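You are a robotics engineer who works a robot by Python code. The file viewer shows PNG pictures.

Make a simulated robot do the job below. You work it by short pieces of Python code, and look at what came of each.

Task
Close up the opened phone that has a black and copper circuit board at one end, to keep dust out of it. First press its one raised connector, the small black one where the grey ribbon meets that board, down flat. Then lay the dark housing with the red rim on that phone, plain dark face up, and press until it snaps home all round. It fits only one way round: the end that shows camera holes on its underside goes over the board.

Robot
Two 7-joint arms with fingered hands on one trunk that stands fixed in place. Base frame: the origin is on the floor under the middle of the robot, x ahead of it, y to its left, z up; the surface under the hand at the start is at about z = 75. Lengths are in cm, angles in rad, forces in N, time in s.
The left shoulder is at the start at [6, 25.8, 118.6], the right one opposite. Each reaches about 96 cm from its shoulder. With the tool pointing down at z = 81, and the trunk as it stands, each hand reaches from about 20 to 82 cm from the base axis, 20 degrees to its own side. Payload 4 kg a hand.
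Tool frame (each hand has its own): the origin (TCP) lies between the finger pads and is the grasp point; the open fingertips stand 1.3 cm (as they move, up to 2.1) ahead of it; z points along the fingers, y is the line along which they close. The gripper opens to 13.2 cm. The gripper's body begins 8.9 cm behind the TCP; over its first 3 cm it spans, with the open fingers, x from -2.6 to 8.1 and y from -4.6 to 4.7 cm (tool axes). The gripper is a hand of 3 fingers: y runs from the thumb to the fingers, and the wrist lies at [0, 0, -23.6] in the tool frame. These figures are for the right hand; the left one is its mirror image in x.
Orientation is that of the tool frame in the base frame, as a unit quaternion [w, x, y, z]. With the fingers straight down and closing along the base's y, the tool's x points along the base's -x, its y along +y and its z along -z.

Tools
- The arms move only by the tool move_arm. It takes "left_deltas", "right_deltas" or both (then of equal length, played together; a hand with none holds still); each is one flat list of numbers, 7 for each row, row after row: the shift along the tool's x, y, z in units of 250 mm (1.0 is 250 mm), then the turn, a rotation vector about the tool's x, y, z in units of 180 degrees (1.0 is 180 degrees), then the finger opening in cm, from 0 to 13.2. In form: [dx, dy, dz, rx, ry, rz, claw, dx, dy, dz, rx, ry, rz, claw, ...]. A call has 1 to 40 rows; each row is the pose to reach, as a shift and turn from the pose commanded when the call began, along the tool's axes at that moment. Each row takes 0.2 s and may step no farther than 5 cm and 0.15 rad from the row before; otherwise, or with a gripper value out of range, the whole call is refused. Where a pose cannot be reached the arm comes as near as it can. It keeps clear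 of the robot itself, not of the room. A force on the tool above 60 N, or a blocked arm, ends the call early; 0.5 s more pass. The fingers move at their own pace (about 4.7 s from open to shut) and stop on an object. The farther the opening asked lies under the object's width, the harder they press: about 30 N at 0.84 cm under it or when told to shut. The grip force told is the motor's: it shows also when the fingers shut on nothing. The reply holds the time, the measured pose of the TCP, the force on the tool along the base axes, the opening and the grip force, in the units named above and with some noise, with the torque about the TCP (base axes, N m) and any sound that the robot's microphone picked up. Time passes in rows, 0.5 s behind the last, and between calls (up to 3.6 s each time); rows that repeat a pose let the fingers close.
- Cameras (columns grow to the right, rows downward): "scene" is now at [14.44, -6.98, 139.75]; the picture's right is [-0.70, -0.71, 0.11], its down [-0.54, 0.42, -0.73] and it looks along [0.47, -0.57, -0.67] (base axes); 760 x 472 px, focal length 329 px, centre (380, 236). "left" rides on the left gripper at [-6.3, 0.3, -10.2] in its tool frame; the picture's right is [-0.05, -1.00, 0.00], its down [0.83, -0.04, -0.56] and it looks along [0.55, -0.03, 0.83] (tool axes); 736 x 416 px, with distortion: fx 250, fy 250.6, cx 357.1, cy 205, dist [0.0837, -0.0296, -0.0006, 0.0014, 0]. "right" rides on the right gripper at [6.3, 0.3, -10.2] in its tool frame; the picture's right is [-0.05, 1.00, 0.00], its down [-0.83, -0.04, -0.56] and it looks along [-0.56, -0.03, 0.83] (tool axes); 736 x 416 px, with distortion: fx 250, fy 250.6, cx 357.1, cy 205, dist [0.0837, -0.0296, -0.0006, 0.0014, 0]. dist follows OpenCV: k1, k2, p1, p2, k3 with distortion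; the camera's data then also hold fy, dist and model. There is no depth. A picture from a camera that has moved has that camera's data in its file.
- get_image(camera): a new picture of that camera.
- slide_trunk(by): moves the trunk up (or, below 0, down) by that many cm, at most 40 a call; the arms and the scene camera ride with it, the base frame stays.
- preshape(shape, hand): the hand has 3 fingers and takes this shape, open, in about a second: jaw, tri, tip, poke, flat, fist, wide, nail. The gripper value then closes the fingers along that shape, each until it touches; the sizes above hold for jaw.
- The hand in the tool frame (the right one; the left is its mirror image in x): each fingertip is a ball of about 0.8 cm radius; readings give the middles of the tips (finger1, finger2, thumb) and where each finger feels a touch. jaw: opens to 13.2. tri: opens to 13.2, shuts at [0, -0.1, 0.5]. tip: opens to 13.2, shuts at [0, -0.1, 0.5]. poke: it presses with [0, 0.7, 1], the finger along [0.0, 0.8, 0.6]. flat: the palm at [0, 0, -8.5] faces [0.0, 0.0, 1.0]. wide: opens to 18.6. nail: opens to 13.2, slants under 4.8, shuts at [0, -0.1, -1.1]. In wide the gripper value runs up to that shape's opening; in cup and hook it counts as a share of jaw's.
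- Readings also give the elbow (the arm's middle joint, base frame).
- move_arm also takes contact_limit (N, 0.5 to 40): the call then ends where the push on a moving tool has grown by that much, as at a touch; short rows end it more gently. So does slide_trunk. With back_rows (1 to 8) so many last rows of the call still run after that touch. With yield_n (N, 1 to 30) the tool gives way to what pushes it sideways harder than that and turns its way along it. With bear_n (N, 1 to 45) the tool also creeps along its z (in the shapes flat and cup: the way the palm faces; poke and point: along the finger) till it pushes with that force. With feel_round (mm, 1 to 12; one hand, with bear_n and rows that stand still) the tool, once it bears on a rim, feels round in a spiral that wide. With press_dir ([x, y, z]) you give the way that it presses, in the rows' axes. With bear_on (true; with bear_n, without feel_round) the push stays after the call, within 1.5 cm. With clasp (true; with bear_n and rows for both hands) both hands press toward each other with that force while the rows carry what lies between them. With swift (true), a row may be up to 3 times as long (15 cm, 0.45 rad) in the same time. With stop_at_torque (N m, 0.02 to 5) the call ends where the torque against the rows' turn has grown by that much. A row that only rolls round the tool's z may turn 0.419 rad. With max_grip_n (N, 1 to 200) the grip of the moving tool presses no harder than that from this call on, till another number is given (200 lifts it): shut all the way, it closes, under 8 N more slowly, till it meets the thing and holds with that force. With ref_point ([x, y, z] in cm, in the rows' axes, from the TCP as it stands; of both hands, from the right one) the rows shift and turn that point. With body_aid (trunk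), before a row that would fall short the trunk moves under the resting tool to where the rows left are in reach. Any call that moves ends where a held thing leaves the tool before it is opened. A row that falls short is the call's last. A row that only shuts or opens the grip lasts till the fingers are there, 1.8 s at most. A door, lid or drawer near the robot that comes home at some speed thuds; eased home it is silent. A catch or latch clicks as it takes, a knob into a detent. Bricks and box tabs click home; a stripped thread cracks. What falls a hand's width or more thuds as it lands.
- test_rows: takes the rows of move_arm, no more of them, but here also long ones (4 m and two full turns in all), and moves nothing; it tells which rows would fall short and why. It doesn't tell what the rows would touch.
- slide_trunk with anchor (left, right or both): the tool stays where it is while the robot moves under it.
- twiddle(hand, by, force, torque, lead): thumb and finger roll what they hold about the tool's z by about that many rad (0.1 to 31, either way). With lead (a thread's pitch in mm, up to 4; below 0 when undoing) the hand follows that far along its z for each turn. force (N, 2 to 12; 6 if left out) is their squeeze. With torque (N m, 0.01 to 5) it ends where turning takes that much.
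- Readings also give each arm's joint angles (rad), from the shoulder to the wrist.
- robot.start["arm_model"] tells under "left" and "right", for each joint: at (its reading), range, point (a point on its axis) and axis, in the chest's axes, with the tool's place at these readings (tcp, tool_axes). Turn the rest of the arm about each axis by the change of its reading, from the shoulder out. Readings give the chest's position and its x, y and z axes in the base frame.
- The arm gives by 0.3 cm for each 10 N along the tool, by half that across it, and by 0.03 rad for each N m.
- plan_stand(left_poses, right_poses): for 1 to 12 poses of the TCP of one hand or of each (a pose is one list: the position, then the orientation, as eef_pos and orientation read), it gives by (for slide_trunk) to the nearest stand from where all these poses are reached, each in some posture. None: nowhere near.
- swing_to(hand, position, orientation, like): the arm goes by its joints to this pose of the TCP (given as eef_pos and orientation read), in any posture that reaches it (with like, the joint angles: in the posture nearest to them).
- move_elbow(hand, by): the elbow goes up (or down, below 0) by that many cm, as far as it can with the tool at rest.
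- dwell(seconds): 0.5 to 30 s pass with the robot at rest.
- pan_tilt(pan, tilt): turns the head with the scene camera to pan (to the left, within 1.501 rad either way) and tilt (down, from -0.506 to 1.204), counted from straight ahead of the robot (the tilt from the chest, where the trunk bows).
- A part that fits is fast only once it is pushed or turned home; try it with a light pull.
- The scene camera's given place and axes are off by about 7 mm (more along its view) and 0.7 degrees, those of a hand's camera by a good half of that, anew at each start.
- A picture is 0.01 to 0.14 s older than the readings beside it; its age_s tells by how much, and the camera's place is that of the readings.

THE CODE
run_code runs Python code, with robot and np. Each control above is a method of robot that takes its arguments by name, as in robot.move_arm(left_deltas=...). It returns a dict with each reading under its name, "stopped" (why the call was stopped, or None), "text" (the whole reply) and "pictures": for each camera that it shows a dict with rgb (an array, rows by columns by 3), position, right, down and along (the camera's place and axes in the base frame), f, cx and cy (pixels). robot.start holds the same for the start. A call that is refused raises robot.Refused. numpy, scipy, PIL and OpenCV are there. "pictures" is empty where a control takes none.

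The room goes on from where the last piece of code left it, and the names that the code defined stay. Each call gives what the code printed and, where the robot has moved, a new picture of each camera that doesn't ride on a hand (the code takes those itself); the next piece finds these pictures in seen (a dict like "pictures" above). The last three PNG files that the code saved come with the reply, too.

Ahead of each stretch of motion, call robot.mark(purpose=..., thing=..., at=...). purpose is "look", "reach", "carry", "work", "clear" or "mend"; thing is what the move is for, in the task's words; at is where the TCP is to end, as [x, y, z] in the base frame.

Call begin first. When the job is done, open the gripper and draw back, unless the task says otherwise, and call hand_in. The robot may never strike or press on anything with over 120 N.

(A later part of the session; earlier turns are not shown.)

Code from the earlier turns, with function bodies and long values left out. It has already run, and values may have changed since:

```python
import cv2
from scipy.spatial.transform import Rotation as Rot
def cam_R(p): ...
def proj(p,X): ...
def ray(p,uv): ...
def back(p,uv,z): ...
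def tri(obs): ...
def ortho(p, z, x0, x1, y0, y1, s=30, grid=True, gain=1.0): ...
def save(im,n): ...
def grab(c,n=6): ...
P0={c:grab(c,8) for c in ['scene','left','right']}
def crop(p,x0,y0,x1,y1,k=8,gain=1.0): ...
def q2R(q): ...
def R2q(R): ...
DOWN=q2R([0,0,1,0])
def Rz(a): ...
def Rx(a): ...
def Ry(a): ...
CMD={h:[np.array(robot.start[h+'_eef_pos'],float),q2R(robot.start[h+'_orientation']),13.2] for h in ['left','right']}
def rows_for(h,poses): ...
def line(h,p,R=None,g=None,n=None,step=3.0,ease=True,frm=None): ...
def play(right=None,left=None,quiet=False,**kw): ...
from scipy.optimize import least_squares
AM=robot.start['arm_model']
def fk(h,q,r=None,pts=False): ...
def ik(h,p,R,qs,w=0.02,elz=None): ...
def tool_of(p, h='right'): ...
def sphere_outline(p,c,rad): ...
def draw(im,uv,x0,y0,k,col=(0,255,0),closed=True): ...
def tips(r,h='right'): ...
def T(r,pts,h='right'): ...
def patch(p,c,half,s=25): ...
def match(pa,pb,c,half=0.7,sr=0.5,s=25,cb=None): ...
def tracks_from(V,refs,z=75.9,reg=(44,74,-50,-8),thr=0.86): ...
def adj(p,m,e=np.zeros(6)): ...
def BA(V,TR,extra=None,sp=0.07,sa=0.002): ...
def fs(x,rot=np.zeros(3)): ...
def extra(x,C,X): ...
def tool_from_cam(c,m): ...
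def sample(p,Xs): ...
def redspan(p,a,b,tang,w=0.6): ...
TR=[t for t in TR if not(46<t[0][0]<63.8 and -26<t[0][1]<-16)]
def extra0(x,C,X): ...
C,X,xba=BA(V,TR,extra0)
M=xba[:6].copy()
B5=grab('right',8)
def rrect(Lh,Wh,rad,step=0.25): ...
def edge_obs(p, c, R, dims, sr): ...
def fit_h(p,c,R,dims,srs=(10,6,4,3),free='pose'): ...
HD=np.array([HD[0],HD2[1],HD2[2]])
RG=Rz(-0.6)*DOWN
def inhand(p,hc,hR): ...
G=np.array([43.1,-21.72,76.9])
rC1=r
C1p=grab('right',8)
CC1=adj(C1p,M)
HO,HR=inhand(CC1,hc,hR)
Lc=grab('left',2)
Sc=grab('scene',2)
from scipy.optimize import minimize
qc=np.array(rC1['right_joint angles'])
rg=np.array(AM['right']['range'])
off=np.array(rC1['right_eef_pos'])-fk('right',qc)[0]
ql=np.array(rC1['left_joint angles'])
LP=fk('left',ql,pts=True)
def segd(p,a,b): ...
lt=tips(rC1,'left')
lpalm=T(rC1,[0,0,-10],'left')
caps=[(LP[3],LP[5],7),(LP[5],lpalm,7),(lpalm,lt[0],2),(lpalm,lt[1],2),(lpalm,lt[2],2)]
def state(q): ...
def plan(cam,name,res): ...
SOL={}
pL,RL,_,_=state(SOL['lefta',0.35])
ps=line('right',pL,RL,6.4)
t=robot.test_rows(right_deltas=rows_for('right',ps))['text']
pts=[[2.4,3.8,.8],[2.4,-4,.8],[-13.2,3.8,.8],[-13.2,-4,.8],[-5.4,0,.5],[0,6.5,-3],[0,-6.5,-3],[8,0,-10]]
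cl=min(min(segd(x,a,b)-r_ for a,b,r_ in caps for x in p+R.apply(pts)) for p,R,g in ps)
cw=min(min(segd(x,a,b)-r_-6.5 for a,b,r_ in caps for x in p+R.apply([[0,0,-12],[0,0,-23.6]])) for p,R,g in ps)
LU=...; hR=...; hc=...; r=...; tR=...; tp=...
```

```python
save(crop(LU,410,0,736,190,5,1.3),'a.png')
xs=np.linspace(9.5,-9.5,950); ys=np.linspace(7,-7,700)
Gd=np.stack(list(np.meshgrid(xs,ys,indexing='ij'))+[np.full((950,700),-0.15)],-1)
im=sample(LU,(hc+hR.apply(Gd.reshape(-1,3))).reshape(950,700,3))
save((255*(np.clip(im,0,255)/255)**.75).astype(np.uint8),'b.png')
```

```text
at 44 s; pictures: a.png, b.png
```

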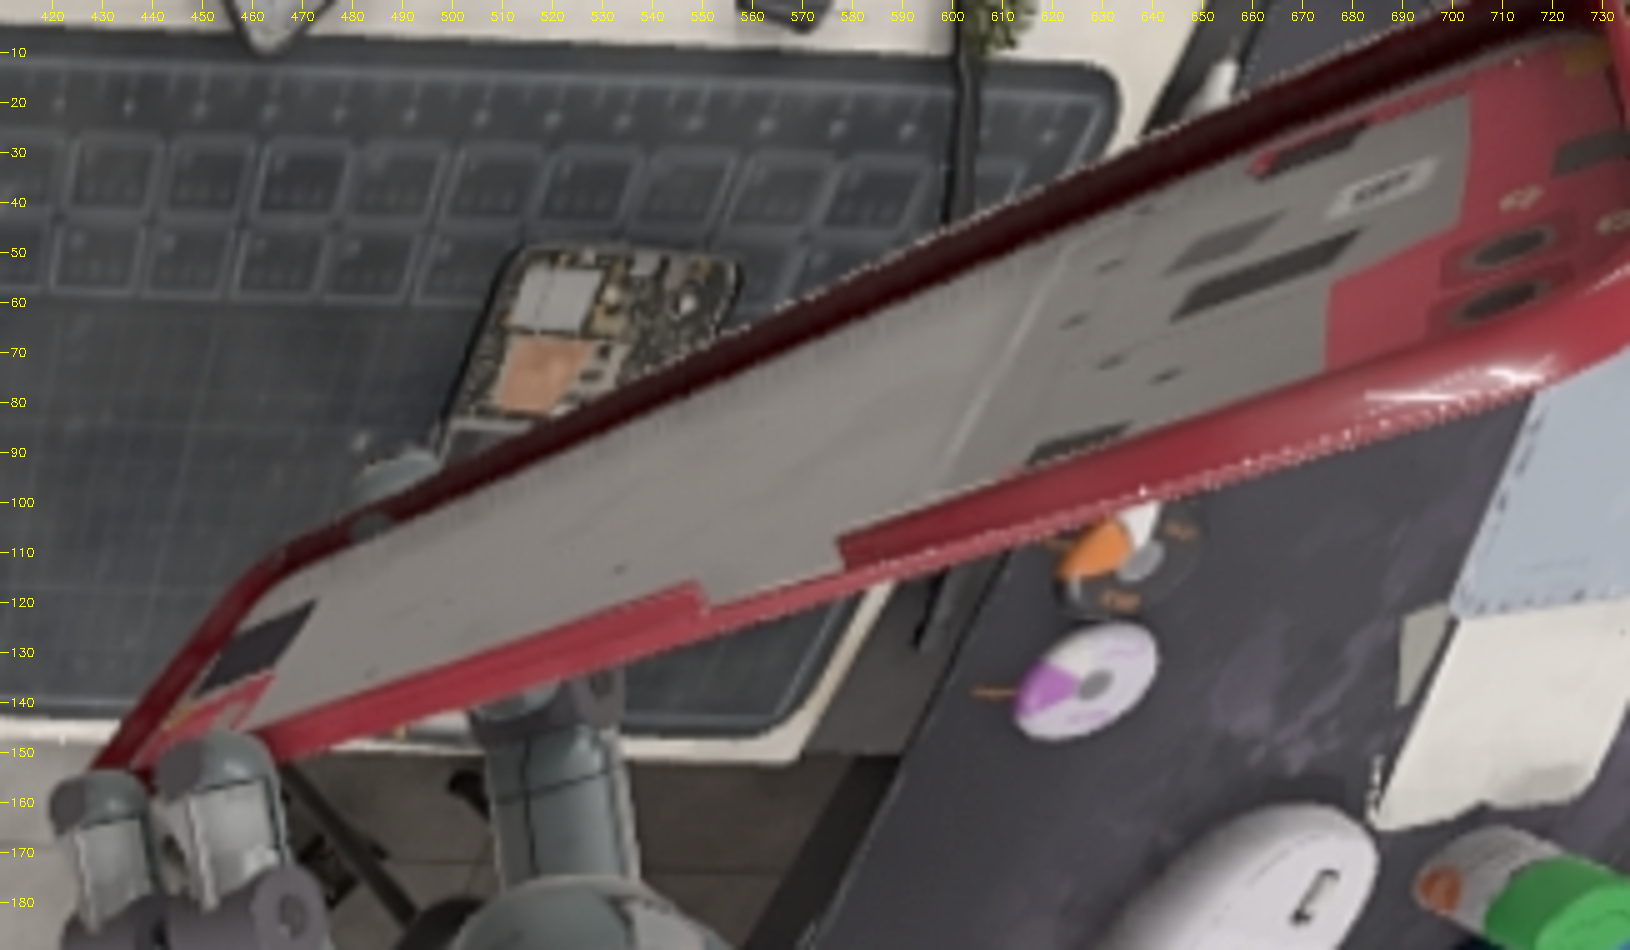

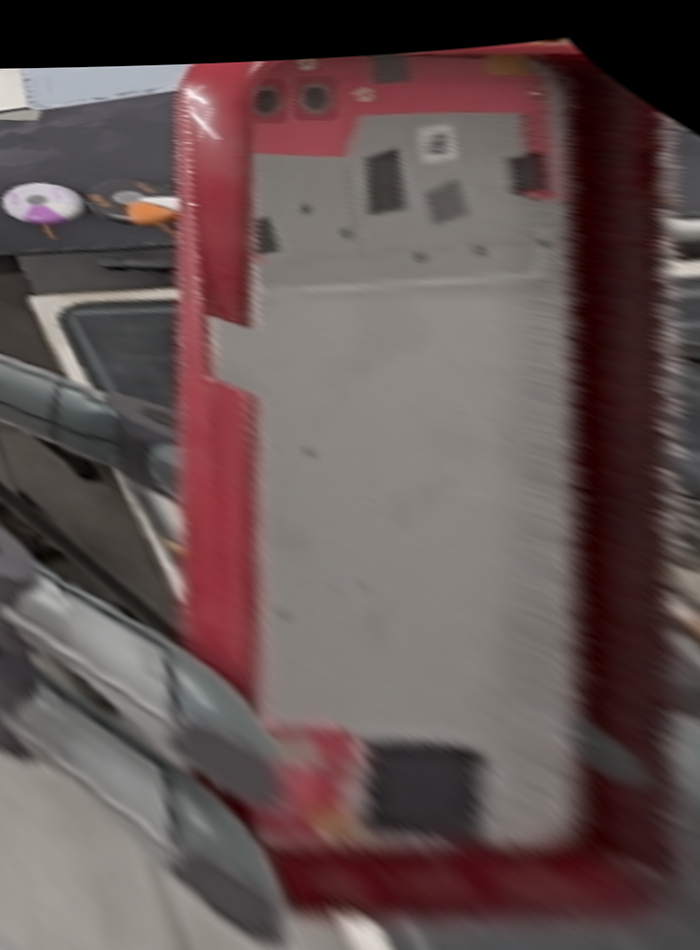

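```python
def locate(p,sel=None,free=(.15,.004),sr=0.5,thr=0.85,half=0.7,show=True):
    for it in range(2):
        Xs=[];Us=[]
        for i,(t,P_) in enumerate(zip(TR,X)):
            if len(t[1])<4 or not(75.4<P_[2]<77) or (sel and not sel(P_)): continue
            ref=list(t[1])[0]
            if np.linalg.norm(proj(C[ref],P_)-t[1][ref])>0.5: continue
            m=match(C[ref],p,P_,half=half,sr=sr if it==0 else 0.25)
            if m and m[1]>thr: Xs.append(P_); Us.append(m[0])
        Xs=np.array(Xs); Us=np.array(Us)
        f=lambda e:np.r_[((proj(adj(p,np.zeros(6),e),Xs)-Us)/0.3).ravel(),e[:3]/free[0],e[3:]/free[1]]
        s=least_squares(f,np.zeros(6),loss='soft_l1',x_scale=[1,1,1,.03,.03,.03]); p=adj(p,np.zeros(6),s.x)
        if show: print('locate',len(Xs),s.x[:3],np.degrees(s.x[3:]),(np.median(abs(s.fun))*.3).round(2))
    return p
CL=locate(adj(P0['left'],np.zeros(6),np.r_[-.6,.2,0,0,0,0]),free=(.6,.015),sr=0.8,thr=.8,half=0.9)
CB5=locate(adj(B5,M)); CC1=locate(adj(C1p,M))
PC=np.array([53.0,-31.5,0]); PY=-2.8
def portho(p,z,x0,x1,y0,y1,s=80,gain=1.6,c=None,yaw=None):
    c=PC if c is None else c; yaw=PY if yaw is None else yaw
    q=dict(p); Ri=Rz(-yaw); q['position']=Ri.apply(p['position']-c)
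    for k in('right','down','along'): q[k]=Ri.apply(p[k])
    return ortho(q,z,x0,x1,y0,y1,s=s,gain=gain)
def over(im,x1,y1,s,dims,col=(0,255,0)):
    pts=rrect(*dims)[0]
    for a in pts[::1]: cv2.circle(im,(int((y1-a[1])*s),int((x1-a[0])*s)),1,col,-1)
    return im
save(np.hstack([over(portho(p,76.55,-8.5,8.5,-4.5,4.5,s=60),8.5,4.5,60,(7.6,3.55,.9)) for p in (C['1'],CL,C['5'])]),'a.png')
save(np.hstack([over(portho(p,76.55,-8.5,8.5,-4.5,4.5,s=60),8.5,4.5,60,(7.6,3.55,.9)) for p in (C['3'],CB5,CC1)]),'b.png')
```

```text
locate 147 [-0.127 -0.228 -0.398] [ 0.139 -0.002 -0.252] 0.15
locate 143 [-0.011 -0.023  0.014] [ 0.029 -0.017 -0.006] 0.16
locate 109 [ 0.13  -0.043  0.046] [0.029 0.055 0.026] 0.11
locate 112 [0.001 0.003 0.   ] [-0.003  0.002 -0.007] 0.11
locate 106 [0.028 0.168 0.025] [ 0.007  0.034 -0.138] 0.13
locate 107 [0.001 0.002 0.001] [-0.003  0.002 -0.003] 0.12
at 44 s; pictures: a.png, b.png
```

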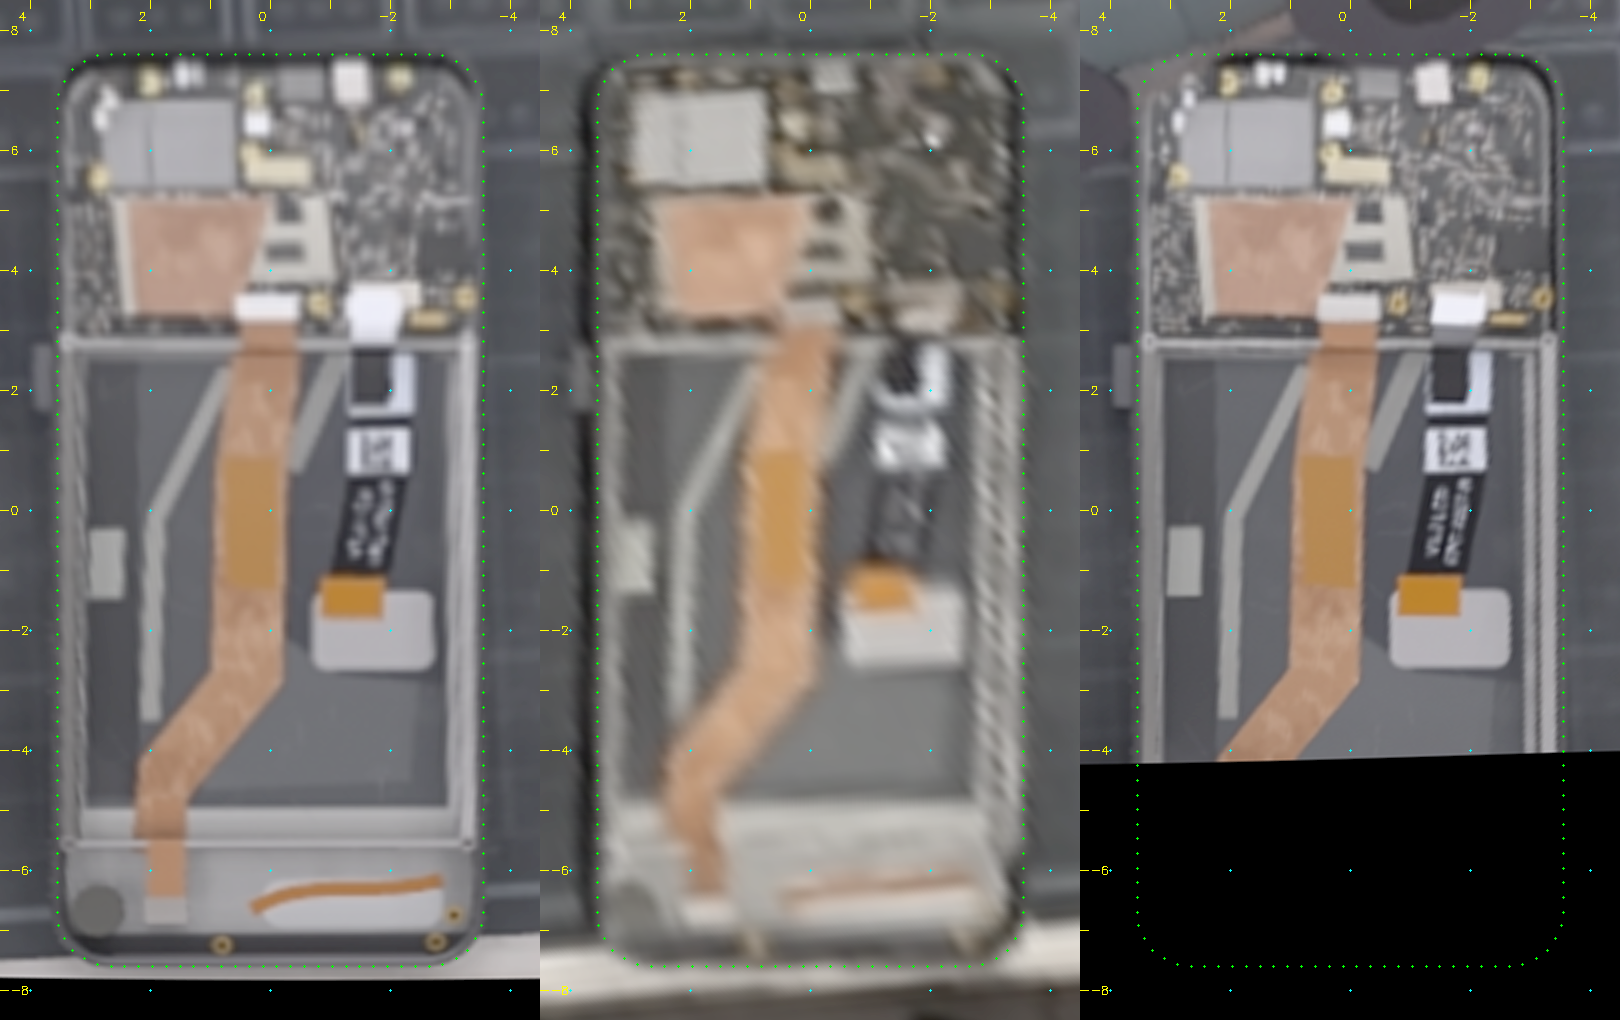

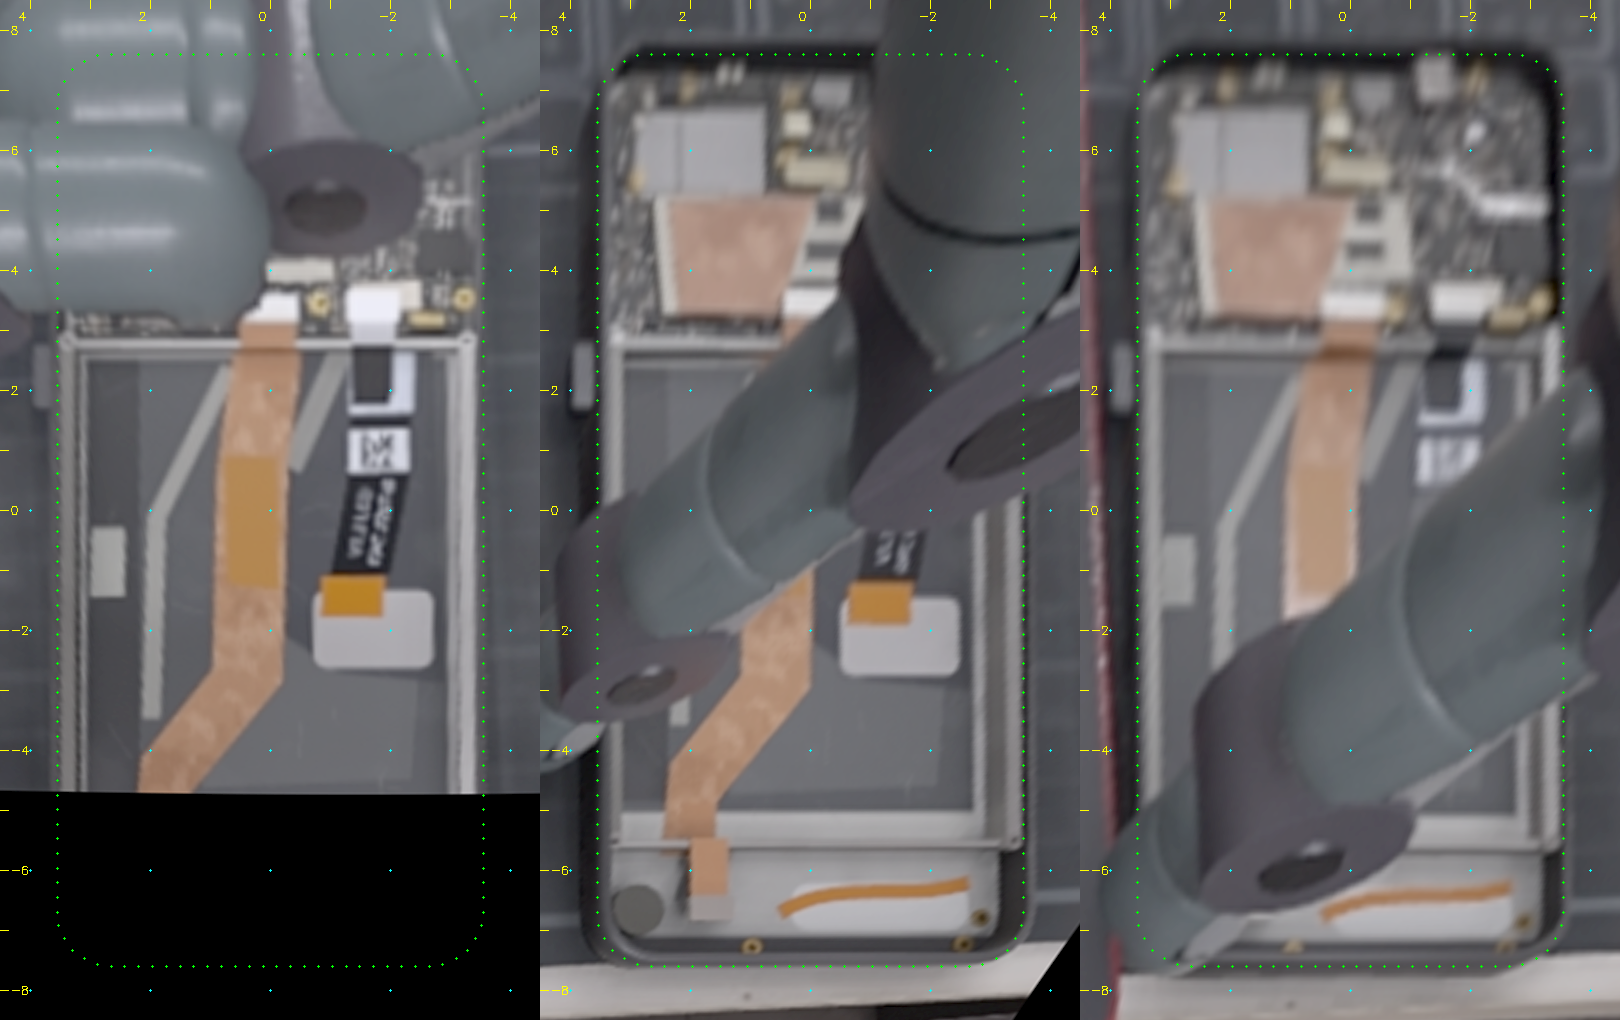

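```python
PC=np.array([52.99,-31.47,0]); PY=-2.75
def tcp_for(hc,hR):
    R=hR*HR.inv(); return np.array(hc)-R.apply(HO),R
pH,RH=tcp_for((PC[0],PC[1],78.1),Rz(PY)); print(pH)
p0,R0,_=CMD['right']; n=18; ps=[]; rv=(R0.inv()*RH).as_rotvec(); ctrl=pH+[0,0,9]
for i in range(1,n+1):
    s=i/n; s=s*s*(3-2*s); a=min(1,i/16.5); a=a*a*(3-2*a)
    ps.append(((1-s)**2*p0+2*s*(1-s)*ctrl+s*s*pH,R0*Rot.from_rotvec(rv*a),6.4))
t=robot.test_rows(right_deltas=rows_for('right',ps))['text']; print(t)
zs=[(p+R.apply(pts))[:,2].min() for p,R,g in ps]; print(np.array(zs))
cl=min(min(segd(x,a,b)-r_ for a,b,r_ in caps for x in p+R.apply(pts)) for p,R,g in ps)
if t.startswith('every row') and min(zs)>77.2 and cl>4:
    robot.mark(purpose='carry',thing='dark housing with the red rim',at=list(pH-[0,0,.8]))
    r=play(ps); rD1=r
    def look():
        p=locate(adj(grab('right',10),M),sel=lambda P_:not(44<P_[0]<62 and -36<P_[1]<-27)); tp,tR=tool_from_cam(p,M)
        hc,hR,_=fit_h(p,tp+tR.apply(HO),tR*HR,HD,(8,5,3)); inhand(p,hc,hR)
        print('tcp',tp,'housing rel phone',Rz(-PY).apply(hc-PC),(Rz(-PY)*hR).as_euler('xyz',degrees=True))
        return p,hc,hR
    D1,hc,hR=look()
    save(crop(D1,0,0,736,416,2,1.4),'a.png')
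```

```text
[ 47.601 -31.031  78.27 ]
every row is in reach
right fingertips at the last pose, as now bent (base frame): [[46.6, -26.6, 77.7], [49.0, -26.7, 77.8], [47.4, -35.5, 77.9]]
[94.763 94.145 93.2   92.008 90.647 89.19  87.703 86.238 84.834 83.519 82.31  81.216 80.24  79.387 78.658 78.014 77.55  77.389]
t: 48.7
right_eef_pos: [47.53, -30.86, 78.29]
right_orientation: [0.009, 0.021, 1.0, -0.003]
right_contact_force: [0.8, -0.2, -0.1]
right_wrist_torque: [0.03, 0.01, 0.0]
right_grip_width: 7.08
right_gripper_force: 14.0
right_shape: jaw
right_fingertips: [[1.18, 4.33, 0.5], [-1.22, 4.31, 0.49], [0.0, -4.64, 0.4]]
right_touch: [[1.22, 3.75, 0.51], [-1.09, 3.6, 0.53], [-0.01, -3.95, 0.39]]
right_joint angles: [0.672, 1.038, -0.712, 1.838, -2.061, 1.566, 2.19]
right_elbow: [17.56, -54.06, 103.06]
right joints allow a turn about the tool's z of: [1.222, -5.236]
chest position: [2.51, -0.23, 119.22]
locate 78 [ 0.068 -0.037  0.048] [-0.068  0.074 -0.147] 0.12
locate 75 [-0.006  0.002 -0.005] [ 0.001 -0.02  -0.007] 0.11
fit [ 52.908 -31.284  78.208] rpy [ 0.058  0.256 -2.803] [7.668 3.657 0.943] 144 0.07
in hand [-5.396 -0.21   0.289] rpy [ 0.421  1.279 -0.361]
tcp [ 47.521 -30.843  78.4  ] housing rel phone [-0.091  0.182 78.208] [ 0.058  0.256 -0.053]
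at 49 s; pictures: scene, a.png
```

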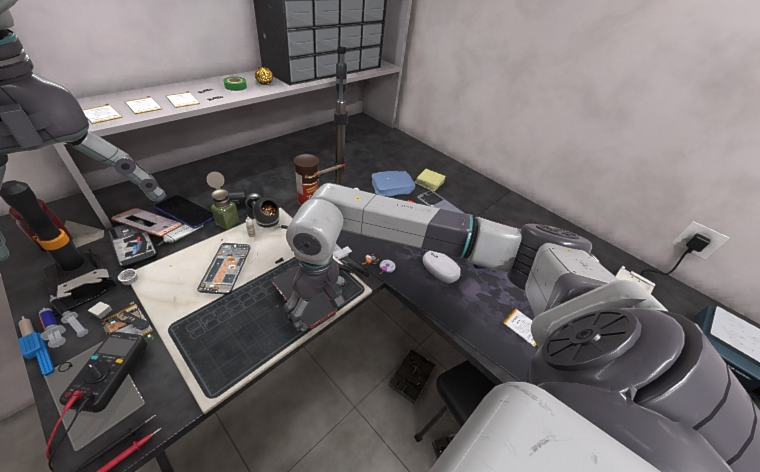

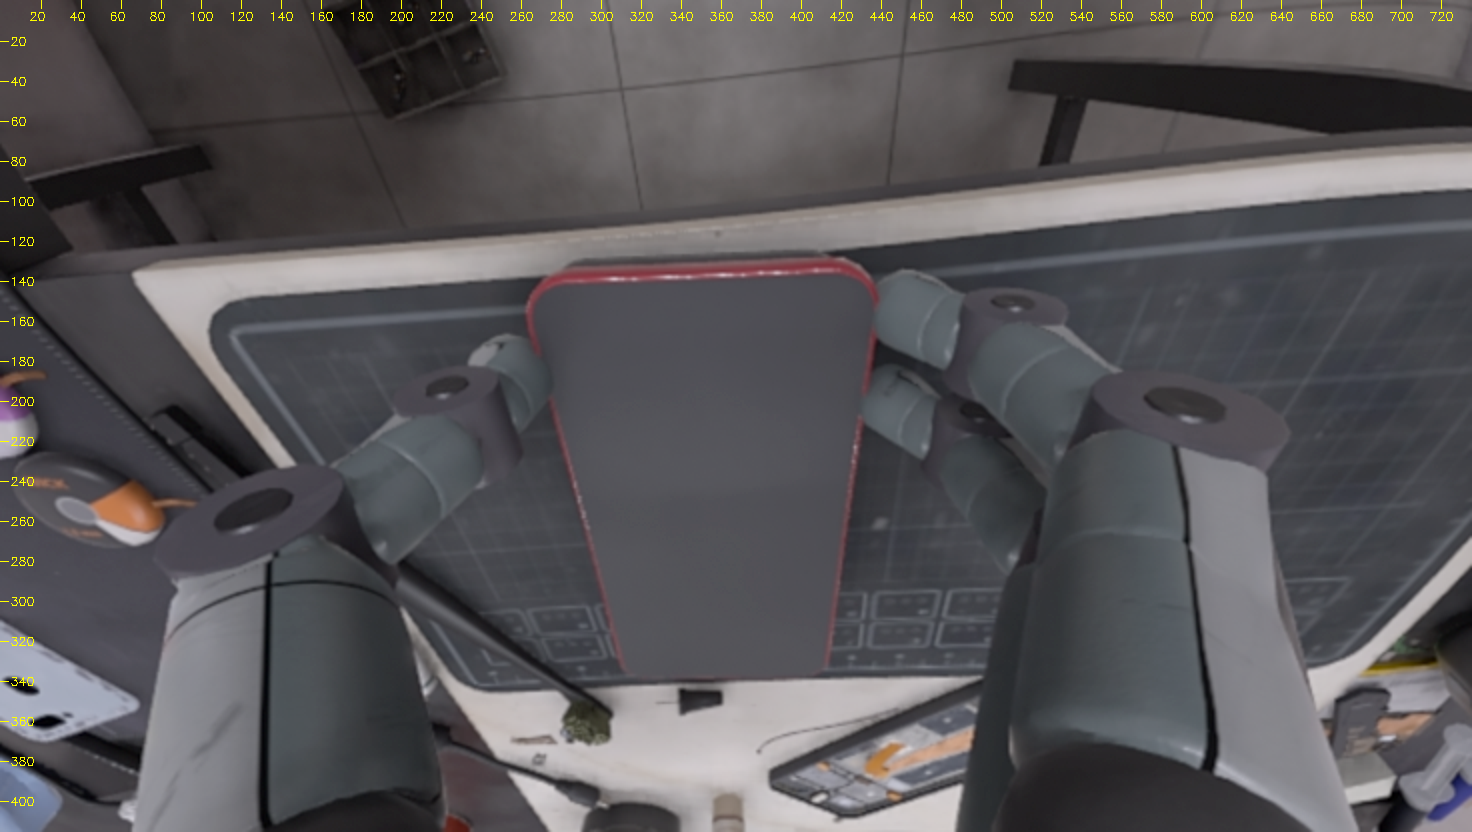

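```python
def correct(hc,z): return CMD['right'][0]+np.array([PC[0]-hc[0],PC[1]-hc[1],z-hc[2]])
tg=correct(hc,77.5)
r=play(line('right',tg,RH,6.4,n=3),contact_limit=3,quiet=True); print(r['stopped'],r['right_eef_pos'],r['right_contact_force'])
D2,hc,hR=look(); LD=grab('left',8)
save(crop(D2,220,100,500,360,4,1.4),'a.png')
save(crop(LD,450,30,590,170,7,1.4),'b.png')
```

```text
None [47.73, -31.1, 77.58] [0.2, 0.2, -1.7]
locate 81 [0.07  0.122 0.012] [-0.027  0.044 -0.149] 0.16
locate 78 [-0.002 -0.006 -0.004] [ 0.002 -0.012  0.022] 0.12
fit [ 53.044 -31.414  77.525] rpy [ 0.096  0.265 -2.821] [7.668 3.657 0.943] 147 0.08
in hand [-5.396 -0.212  0.288] rpy [ 0.48   1.291 -0.358]
tcp [ 47.658 -30.97   77.715] housing rel phone [ 0.051  0.058 77.525] [ 0.096  0.265 -0.071]
at 50 s; pictures: scene, a.png, b.png
```

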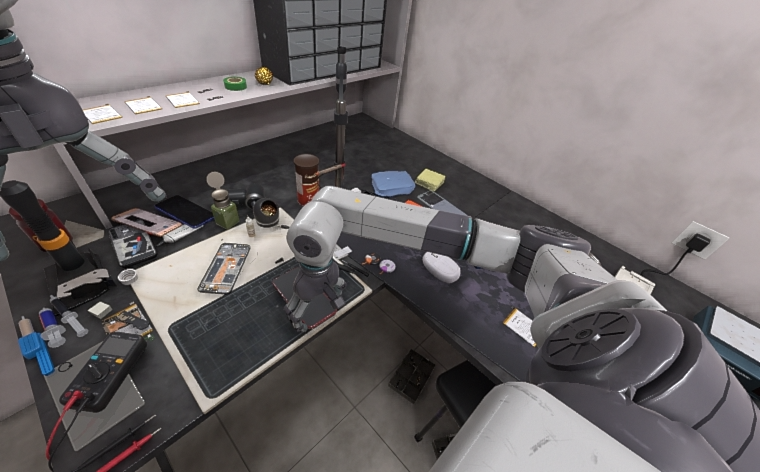

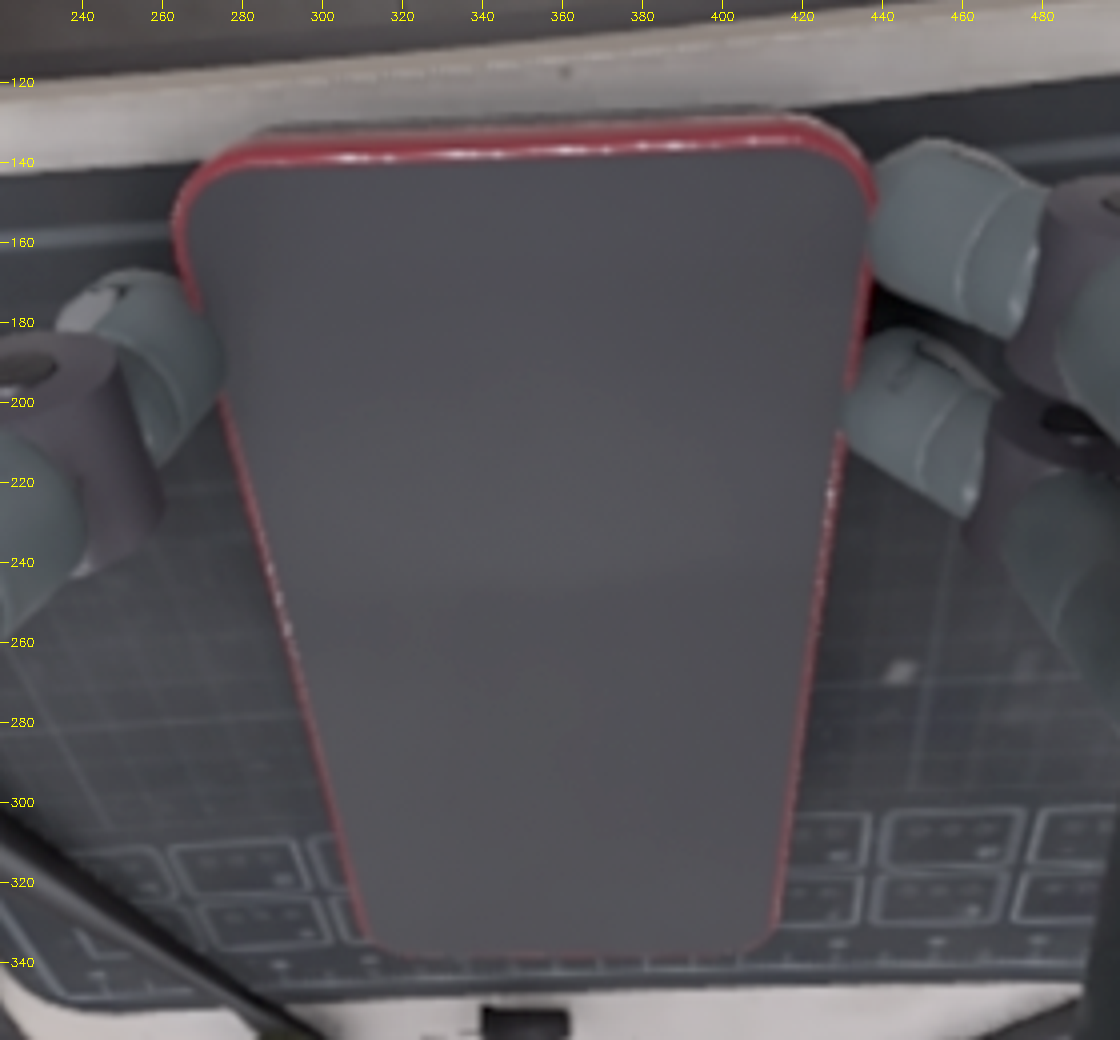

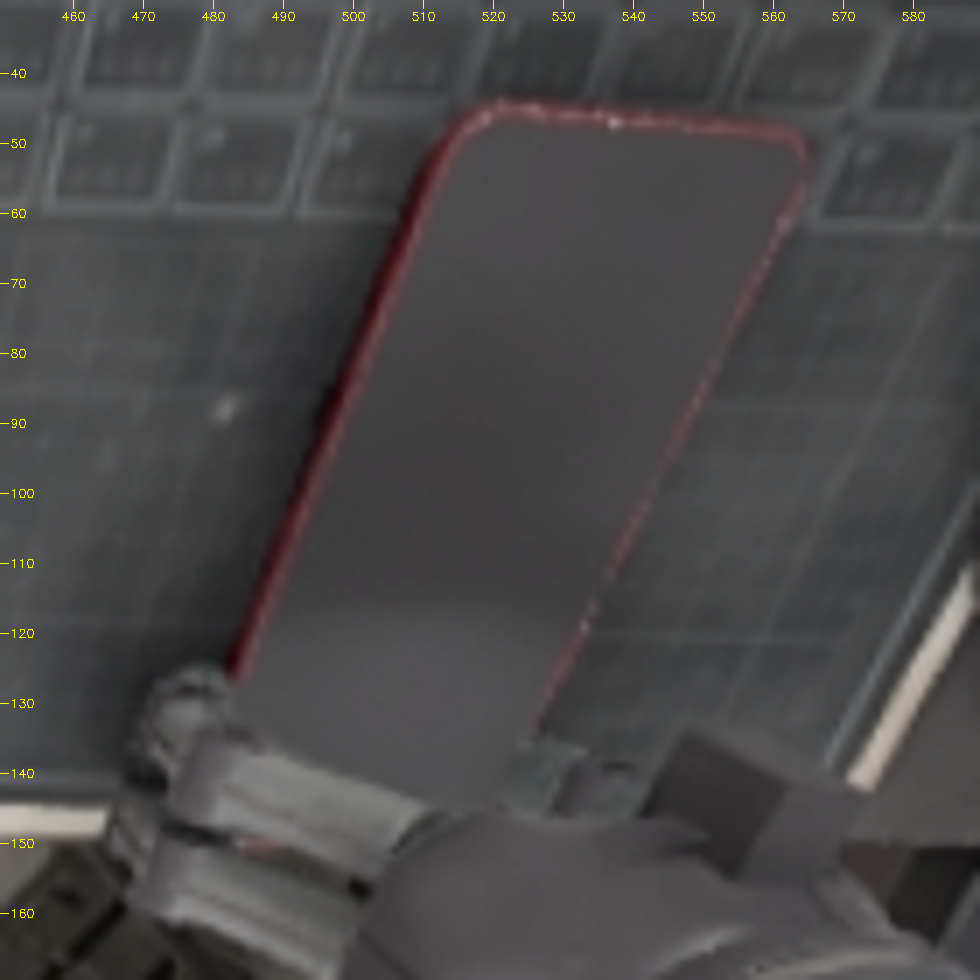

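```python
tg=correct(hc,77.25); tg[0]+=0.03
RD=Rz(PY)*Ry(1.1)*Rz(-PY)*RH
robot.mark(purpose='carry',thing='dark housing with the red rim',at=list(tg))
r=play(line('right',tg,RD,6.4,n=4),contact_limit=4); rD3=r
D3,hc,hR=look(); LD=grab('left',8)
save(crop(D3,220,100,500,360,4,1.4),'a.png')
save(crop(LD,450,30,590,170,7,1.4),'b.png')
```

```text
t: 50.9
right_eef_pos: [47.69, -31.06, 77.47]
right_orientation: [0.002, 0.021, 1.0, -0.004]
right_contact_force: [2.5, -0.7, 3.4]
right_wrist_torque: [0.13, -0.06, -0.07]
right_grip_width: 7.08
right_gripper_force: 13.8
right_shape: jaw
right_fingertips: [[1.18, 4.33, 0.5], [-1.22, 4.31, 0.49], [0.0, -4.64, 0.4]]
right_touch: [[1.2, 3.75, 0.47], [-1.1, 3.91, 0.75], [-0.02, -3.95, 0.41]]
right_joint angles: [0.672, 1.025, -0.723, 1.808, -2.066, 1.567, 2.176]
right_elbow: [17.45, -53.64, 102.97]
right joints allow a turn about the tool's z of: [0.873, -5.236]
chest position: [2.47, -0.21, 119.23]
locate 87 [ 0.06   0.136 -0.115] [ 0.027 -0.075  0.041] 0.13
locate 82 [-0.006  0.006 -0.002] [-0.004 -0.014 -0.012] 0.11
fit [ 53.024 -31.45   77.12 ] rpy [ 0.04   2.584 -2.839] [7.668 3.657 0.943] 146 0.06
in hand [-5.401 -0.204  0.405] rpy [ 0.53   2.675 -0.335]
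tcp [ 47.637 -31.009  77.514] housing rel phone [ 0.033  0.022 77.12 ] [ 0.04   2.584 -0.089]
at 51 s; pictures: scene, a.png, b.png
```

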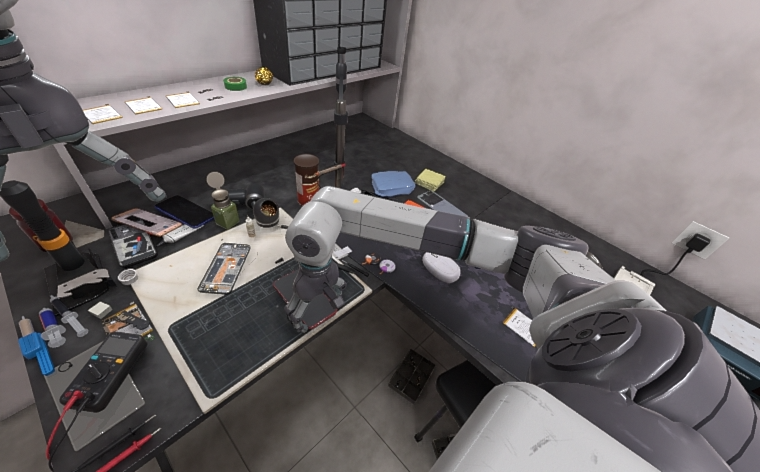

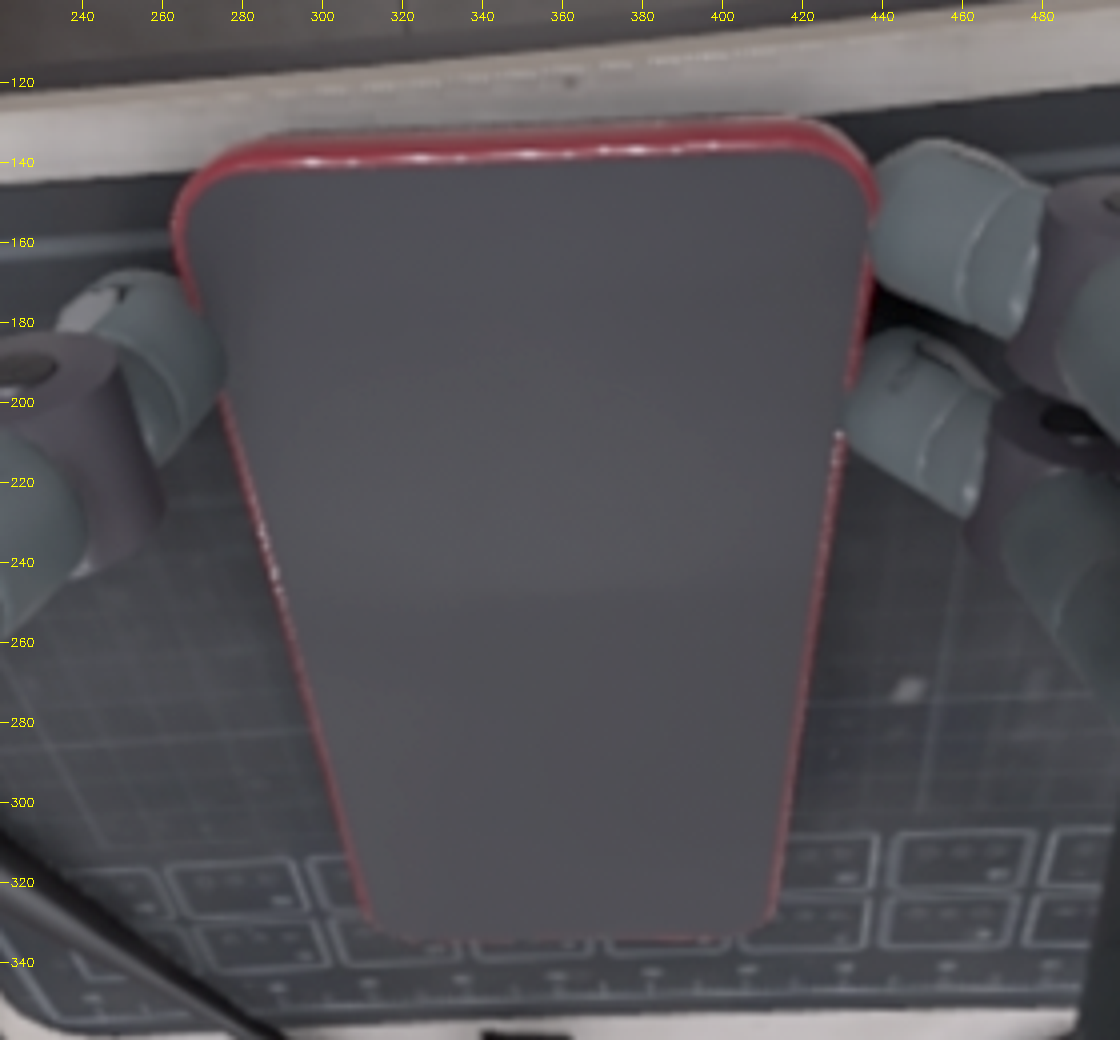

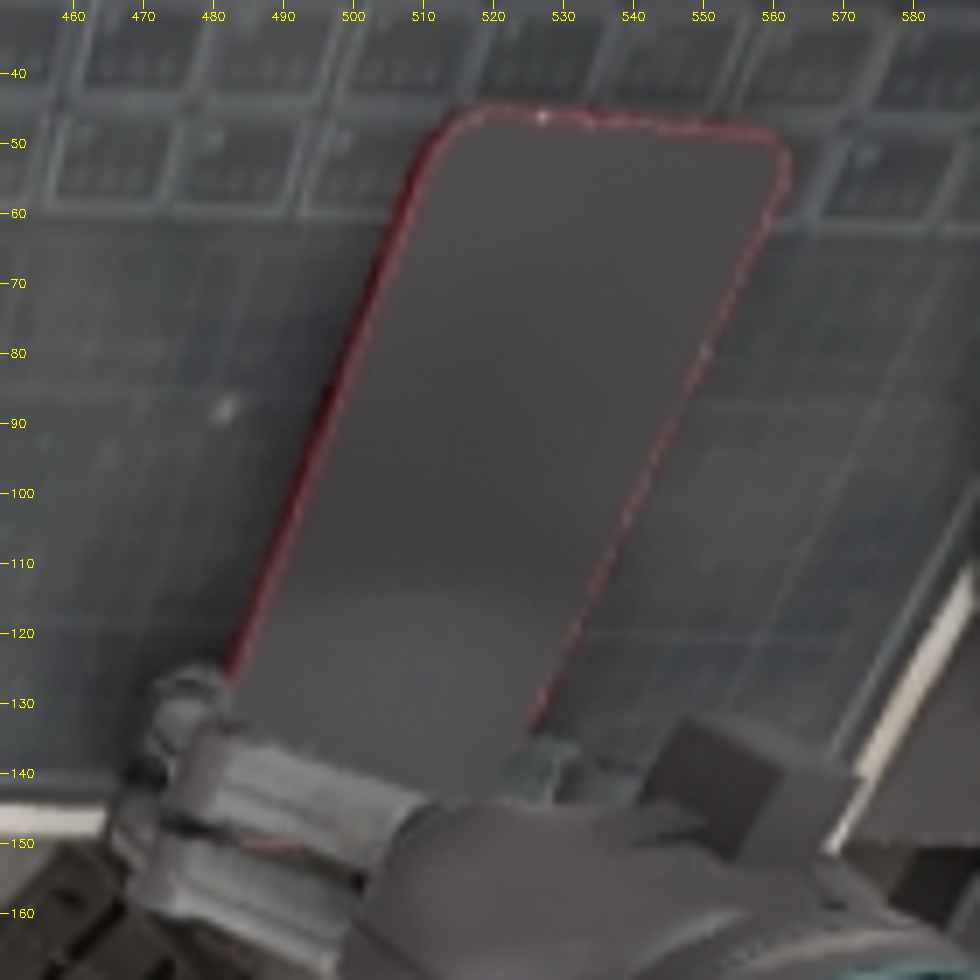

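```python
RPZ=Rz(PY)*DOWN
def onphone(x,y,z): return PC+Rz(PY).apply([x,y,z])
p0=CMD['right'][0].copy()
robot.mark(purpose='clear',thing='dark housing with the red rim',at=list(onphone(-5.4,0.1,79.1)))
ps=[(p0+[0,0,.05],RD,8.4),(p0+[0,0,.1],RD,8.4),(p0+[0,0,.13],RD,8.4),(p0+[0,0,.16],RD,8.4),(p0+[0,0,.7],RD,8.4),(p0+[0,0,1.4],RPZ,8.4),(onphone(-5.4,0.1,79.1),RPZ,8.4)]
r=play(ps); rD4=r
def look2(hc,hR):
    p=locate(adj(grab('right',10),M),sel=lambda P_:not(44<P_[0]<62 and -36<P_[1]<-27),show=False); tp,tR=tool_from_cam(p,M)
    hc,hR,_=fit_h(p,hc,hR,HD,(8,5,3))
    print('tcp rel phone',Rz(-PY).apply(tp-PC),'housing rel phone',Rz(-PY).apply(hc-PC),(Rz(-PY)*hR).as_euler('xyz',degrees=True))
    print('corner z (far L, far R, near L, near R)',(hc+hR.apply([[7,3.3,0],[7,-3.3,0],[-7,3.3,0],[-7,-3.3,0]]))[:,2])
    return p,hc,hR
D4,hc,hR=look2(onphone(0,0,76.95),Rz(PY)); LD=grab('left',8)
save(crop(D4,220,90,500,350,4,1.4),'a.png')
save(crop(LD,450,30,590,170,7,1.4),'b.png')
```

```text
t: 53.9
right_eef_pos: [47.52, -30.83, 79.22]
right_orientation: [0.0, 0.025, 1.0, 0.001]
right_contact_force: [-1.5, 0.1, -0.5]
right_wrist_torque: [0.0, 0.0, -0.02]
right_grip_width: 8.45
right_gripper_force: 0.0
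right_shape: jaw
right_fingertips: [[1.22, 4.98, 0.41], [-1.22, 4.94, 0.51], [-0.05, -5.13, 0.36]]
right_joint angles: [0.684, 1.037, -0.703, 1.831, -2.035, 1.593, 2.19]
right_elbow: [17.55, -53.89, 103.4]
right joints allow a turn about the tool's z of: [0.873, -5.236]
chest position: [2.5, -0.22, 119.22]
fit [ 53.001 -31.537  76.812] rpy [ 0.16   0.359 -2.666] [7.668 3.657 0.943] 155 0.07
tcp rel phone [-5.509  0.338 79.254] housing rel phone [ 0.014 -0.066 76.812] [0.16  0.359 0.084]
corner z (far L, far R, near L, near R) [76.777 76.759 76.865 76.846]
at 54 s; pictures: scene, a.png, b.png
```

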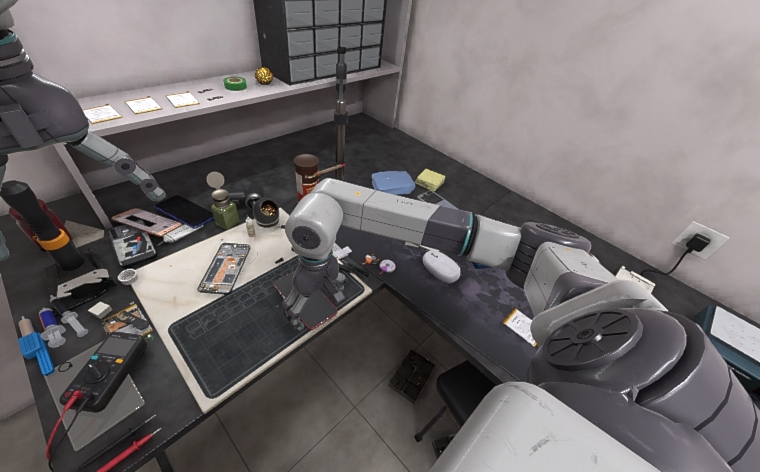

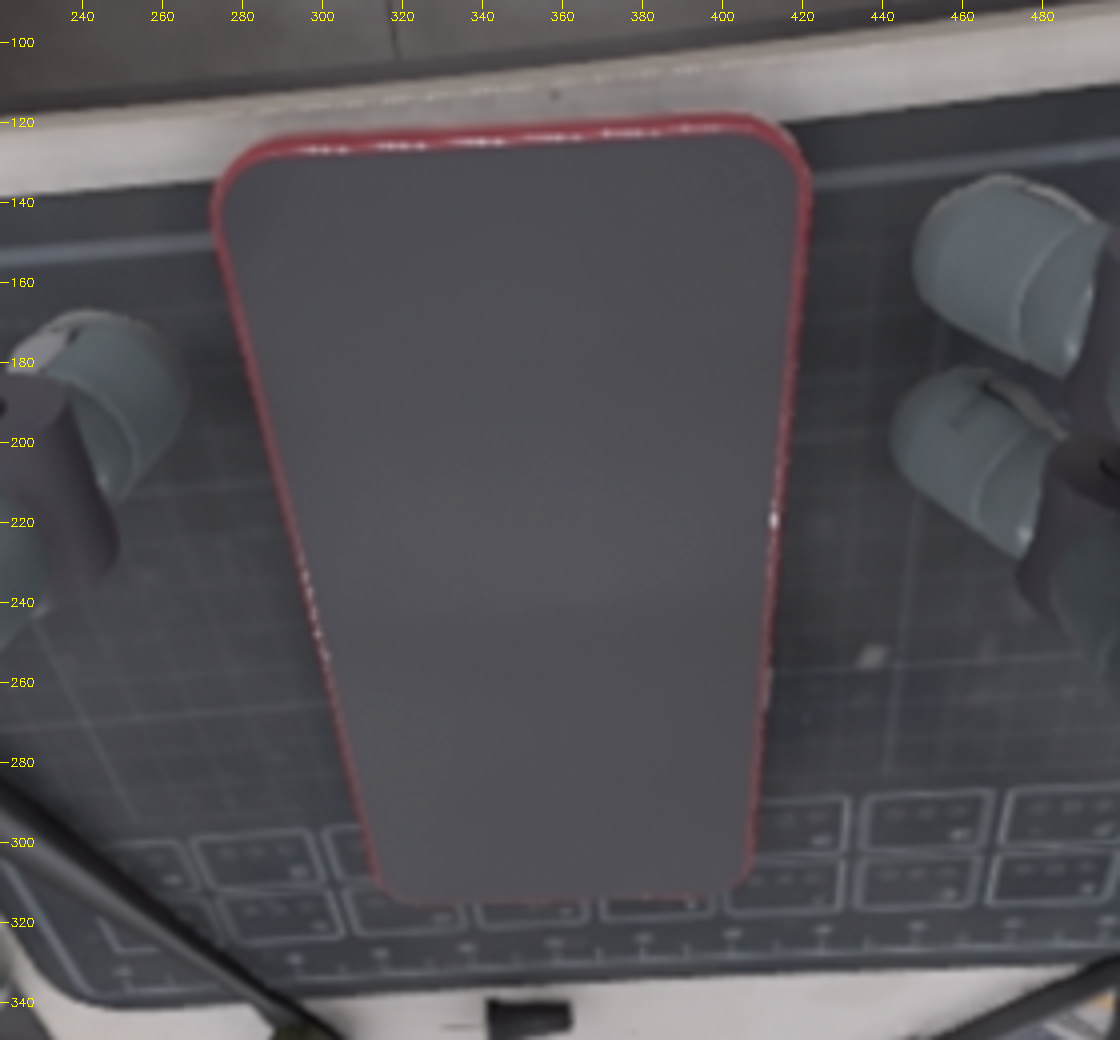

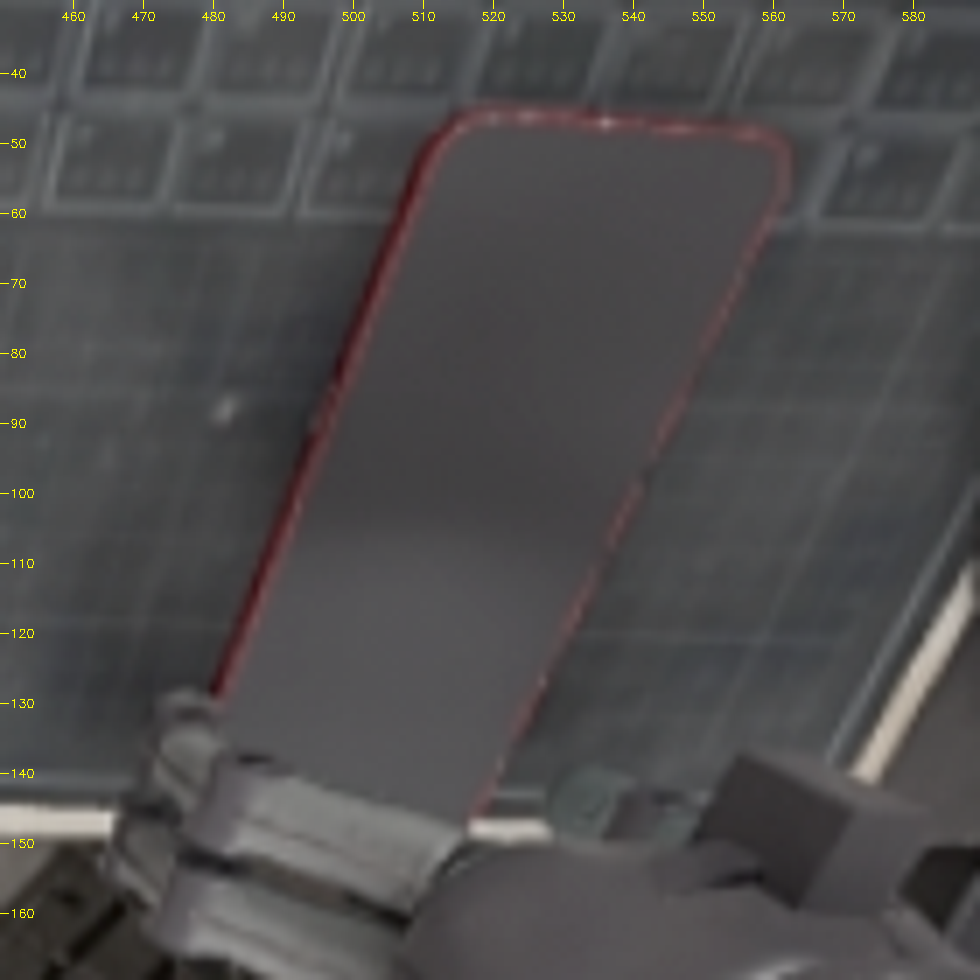

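```python
def press(x,lim,g=3.6,lead=None,zend=77.1,y=-0.05):
    ps=(lead or [])+[(onphone(x,y,z),RPZ,g) for z in np.r_[78.4,np.arange(78.15,zend-.01,-0.175)]]
    robot.mark(purpose='work',thing='dark housing with the red rim',at=list(onphone(x,y,78.1)))
    r=play(ps,contact_limit=lim); print([k for k in r if 'sound' in k or 'hear' in k]); return r
lead=[(onphone(-5.25,-0.05,z),RPZ,3.6) for z in np.linspace(79.05,78.6,8)]
rE1=press(-5.2,25,lead=lead)
E1,hc,hR=look2(hc,hR)
save(crop(E1,220,100,500,360,4,1.4),'a.png')
```

```text
t: 57.6
right_eef_pos: [47.8, -31.06, 78.05]
right_orientation: [0.001, 0.026, 1.0, 0.0]
right_contact_force: [-3.6, -1.7, 19.5]
right_wrist_torque: [-0.18, 0.03, -0.07]
right_grip_width: 3.71
right_gripper_force: 5.2
right_shape: jaw
right_fingertips: [[1.23, 2.26, 0.31], [-1.15, 2.44, 0.39], [0.01, -2.53, 0.3]]
right_touch: [[1.11, 2.13, 1.29], [-1.2, 2.27, 1.25], [-0.04, -2.92, 1.3]]
right_joint angles: [0.677, 1.025, -0.712, 1.799, -2.053, 1.571, 2.175]
right_elbow: [17.59, -53.86, 102.98]
right joints allow a turn about the tool's z of: [0.873, -5.236]
chest position: [2.26, -0.17, 119.31]
heard: snap
['heard']
fit [ 52.955 -31.461  76.844] rpy [-0.08   0.194 -2.74 ] [7.668 3.657 0.943] 124 0.09
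tcp rel phone [-5.233  0.116 78.119] housing rel phone [-0.035  0.008 76.844] [-0.08   0.194  0.01 ]
corner z (far L, far R, near L, near R) [76.816 76.825 76.863 76.872]
at 58 s; pictures: scene, a.png
```

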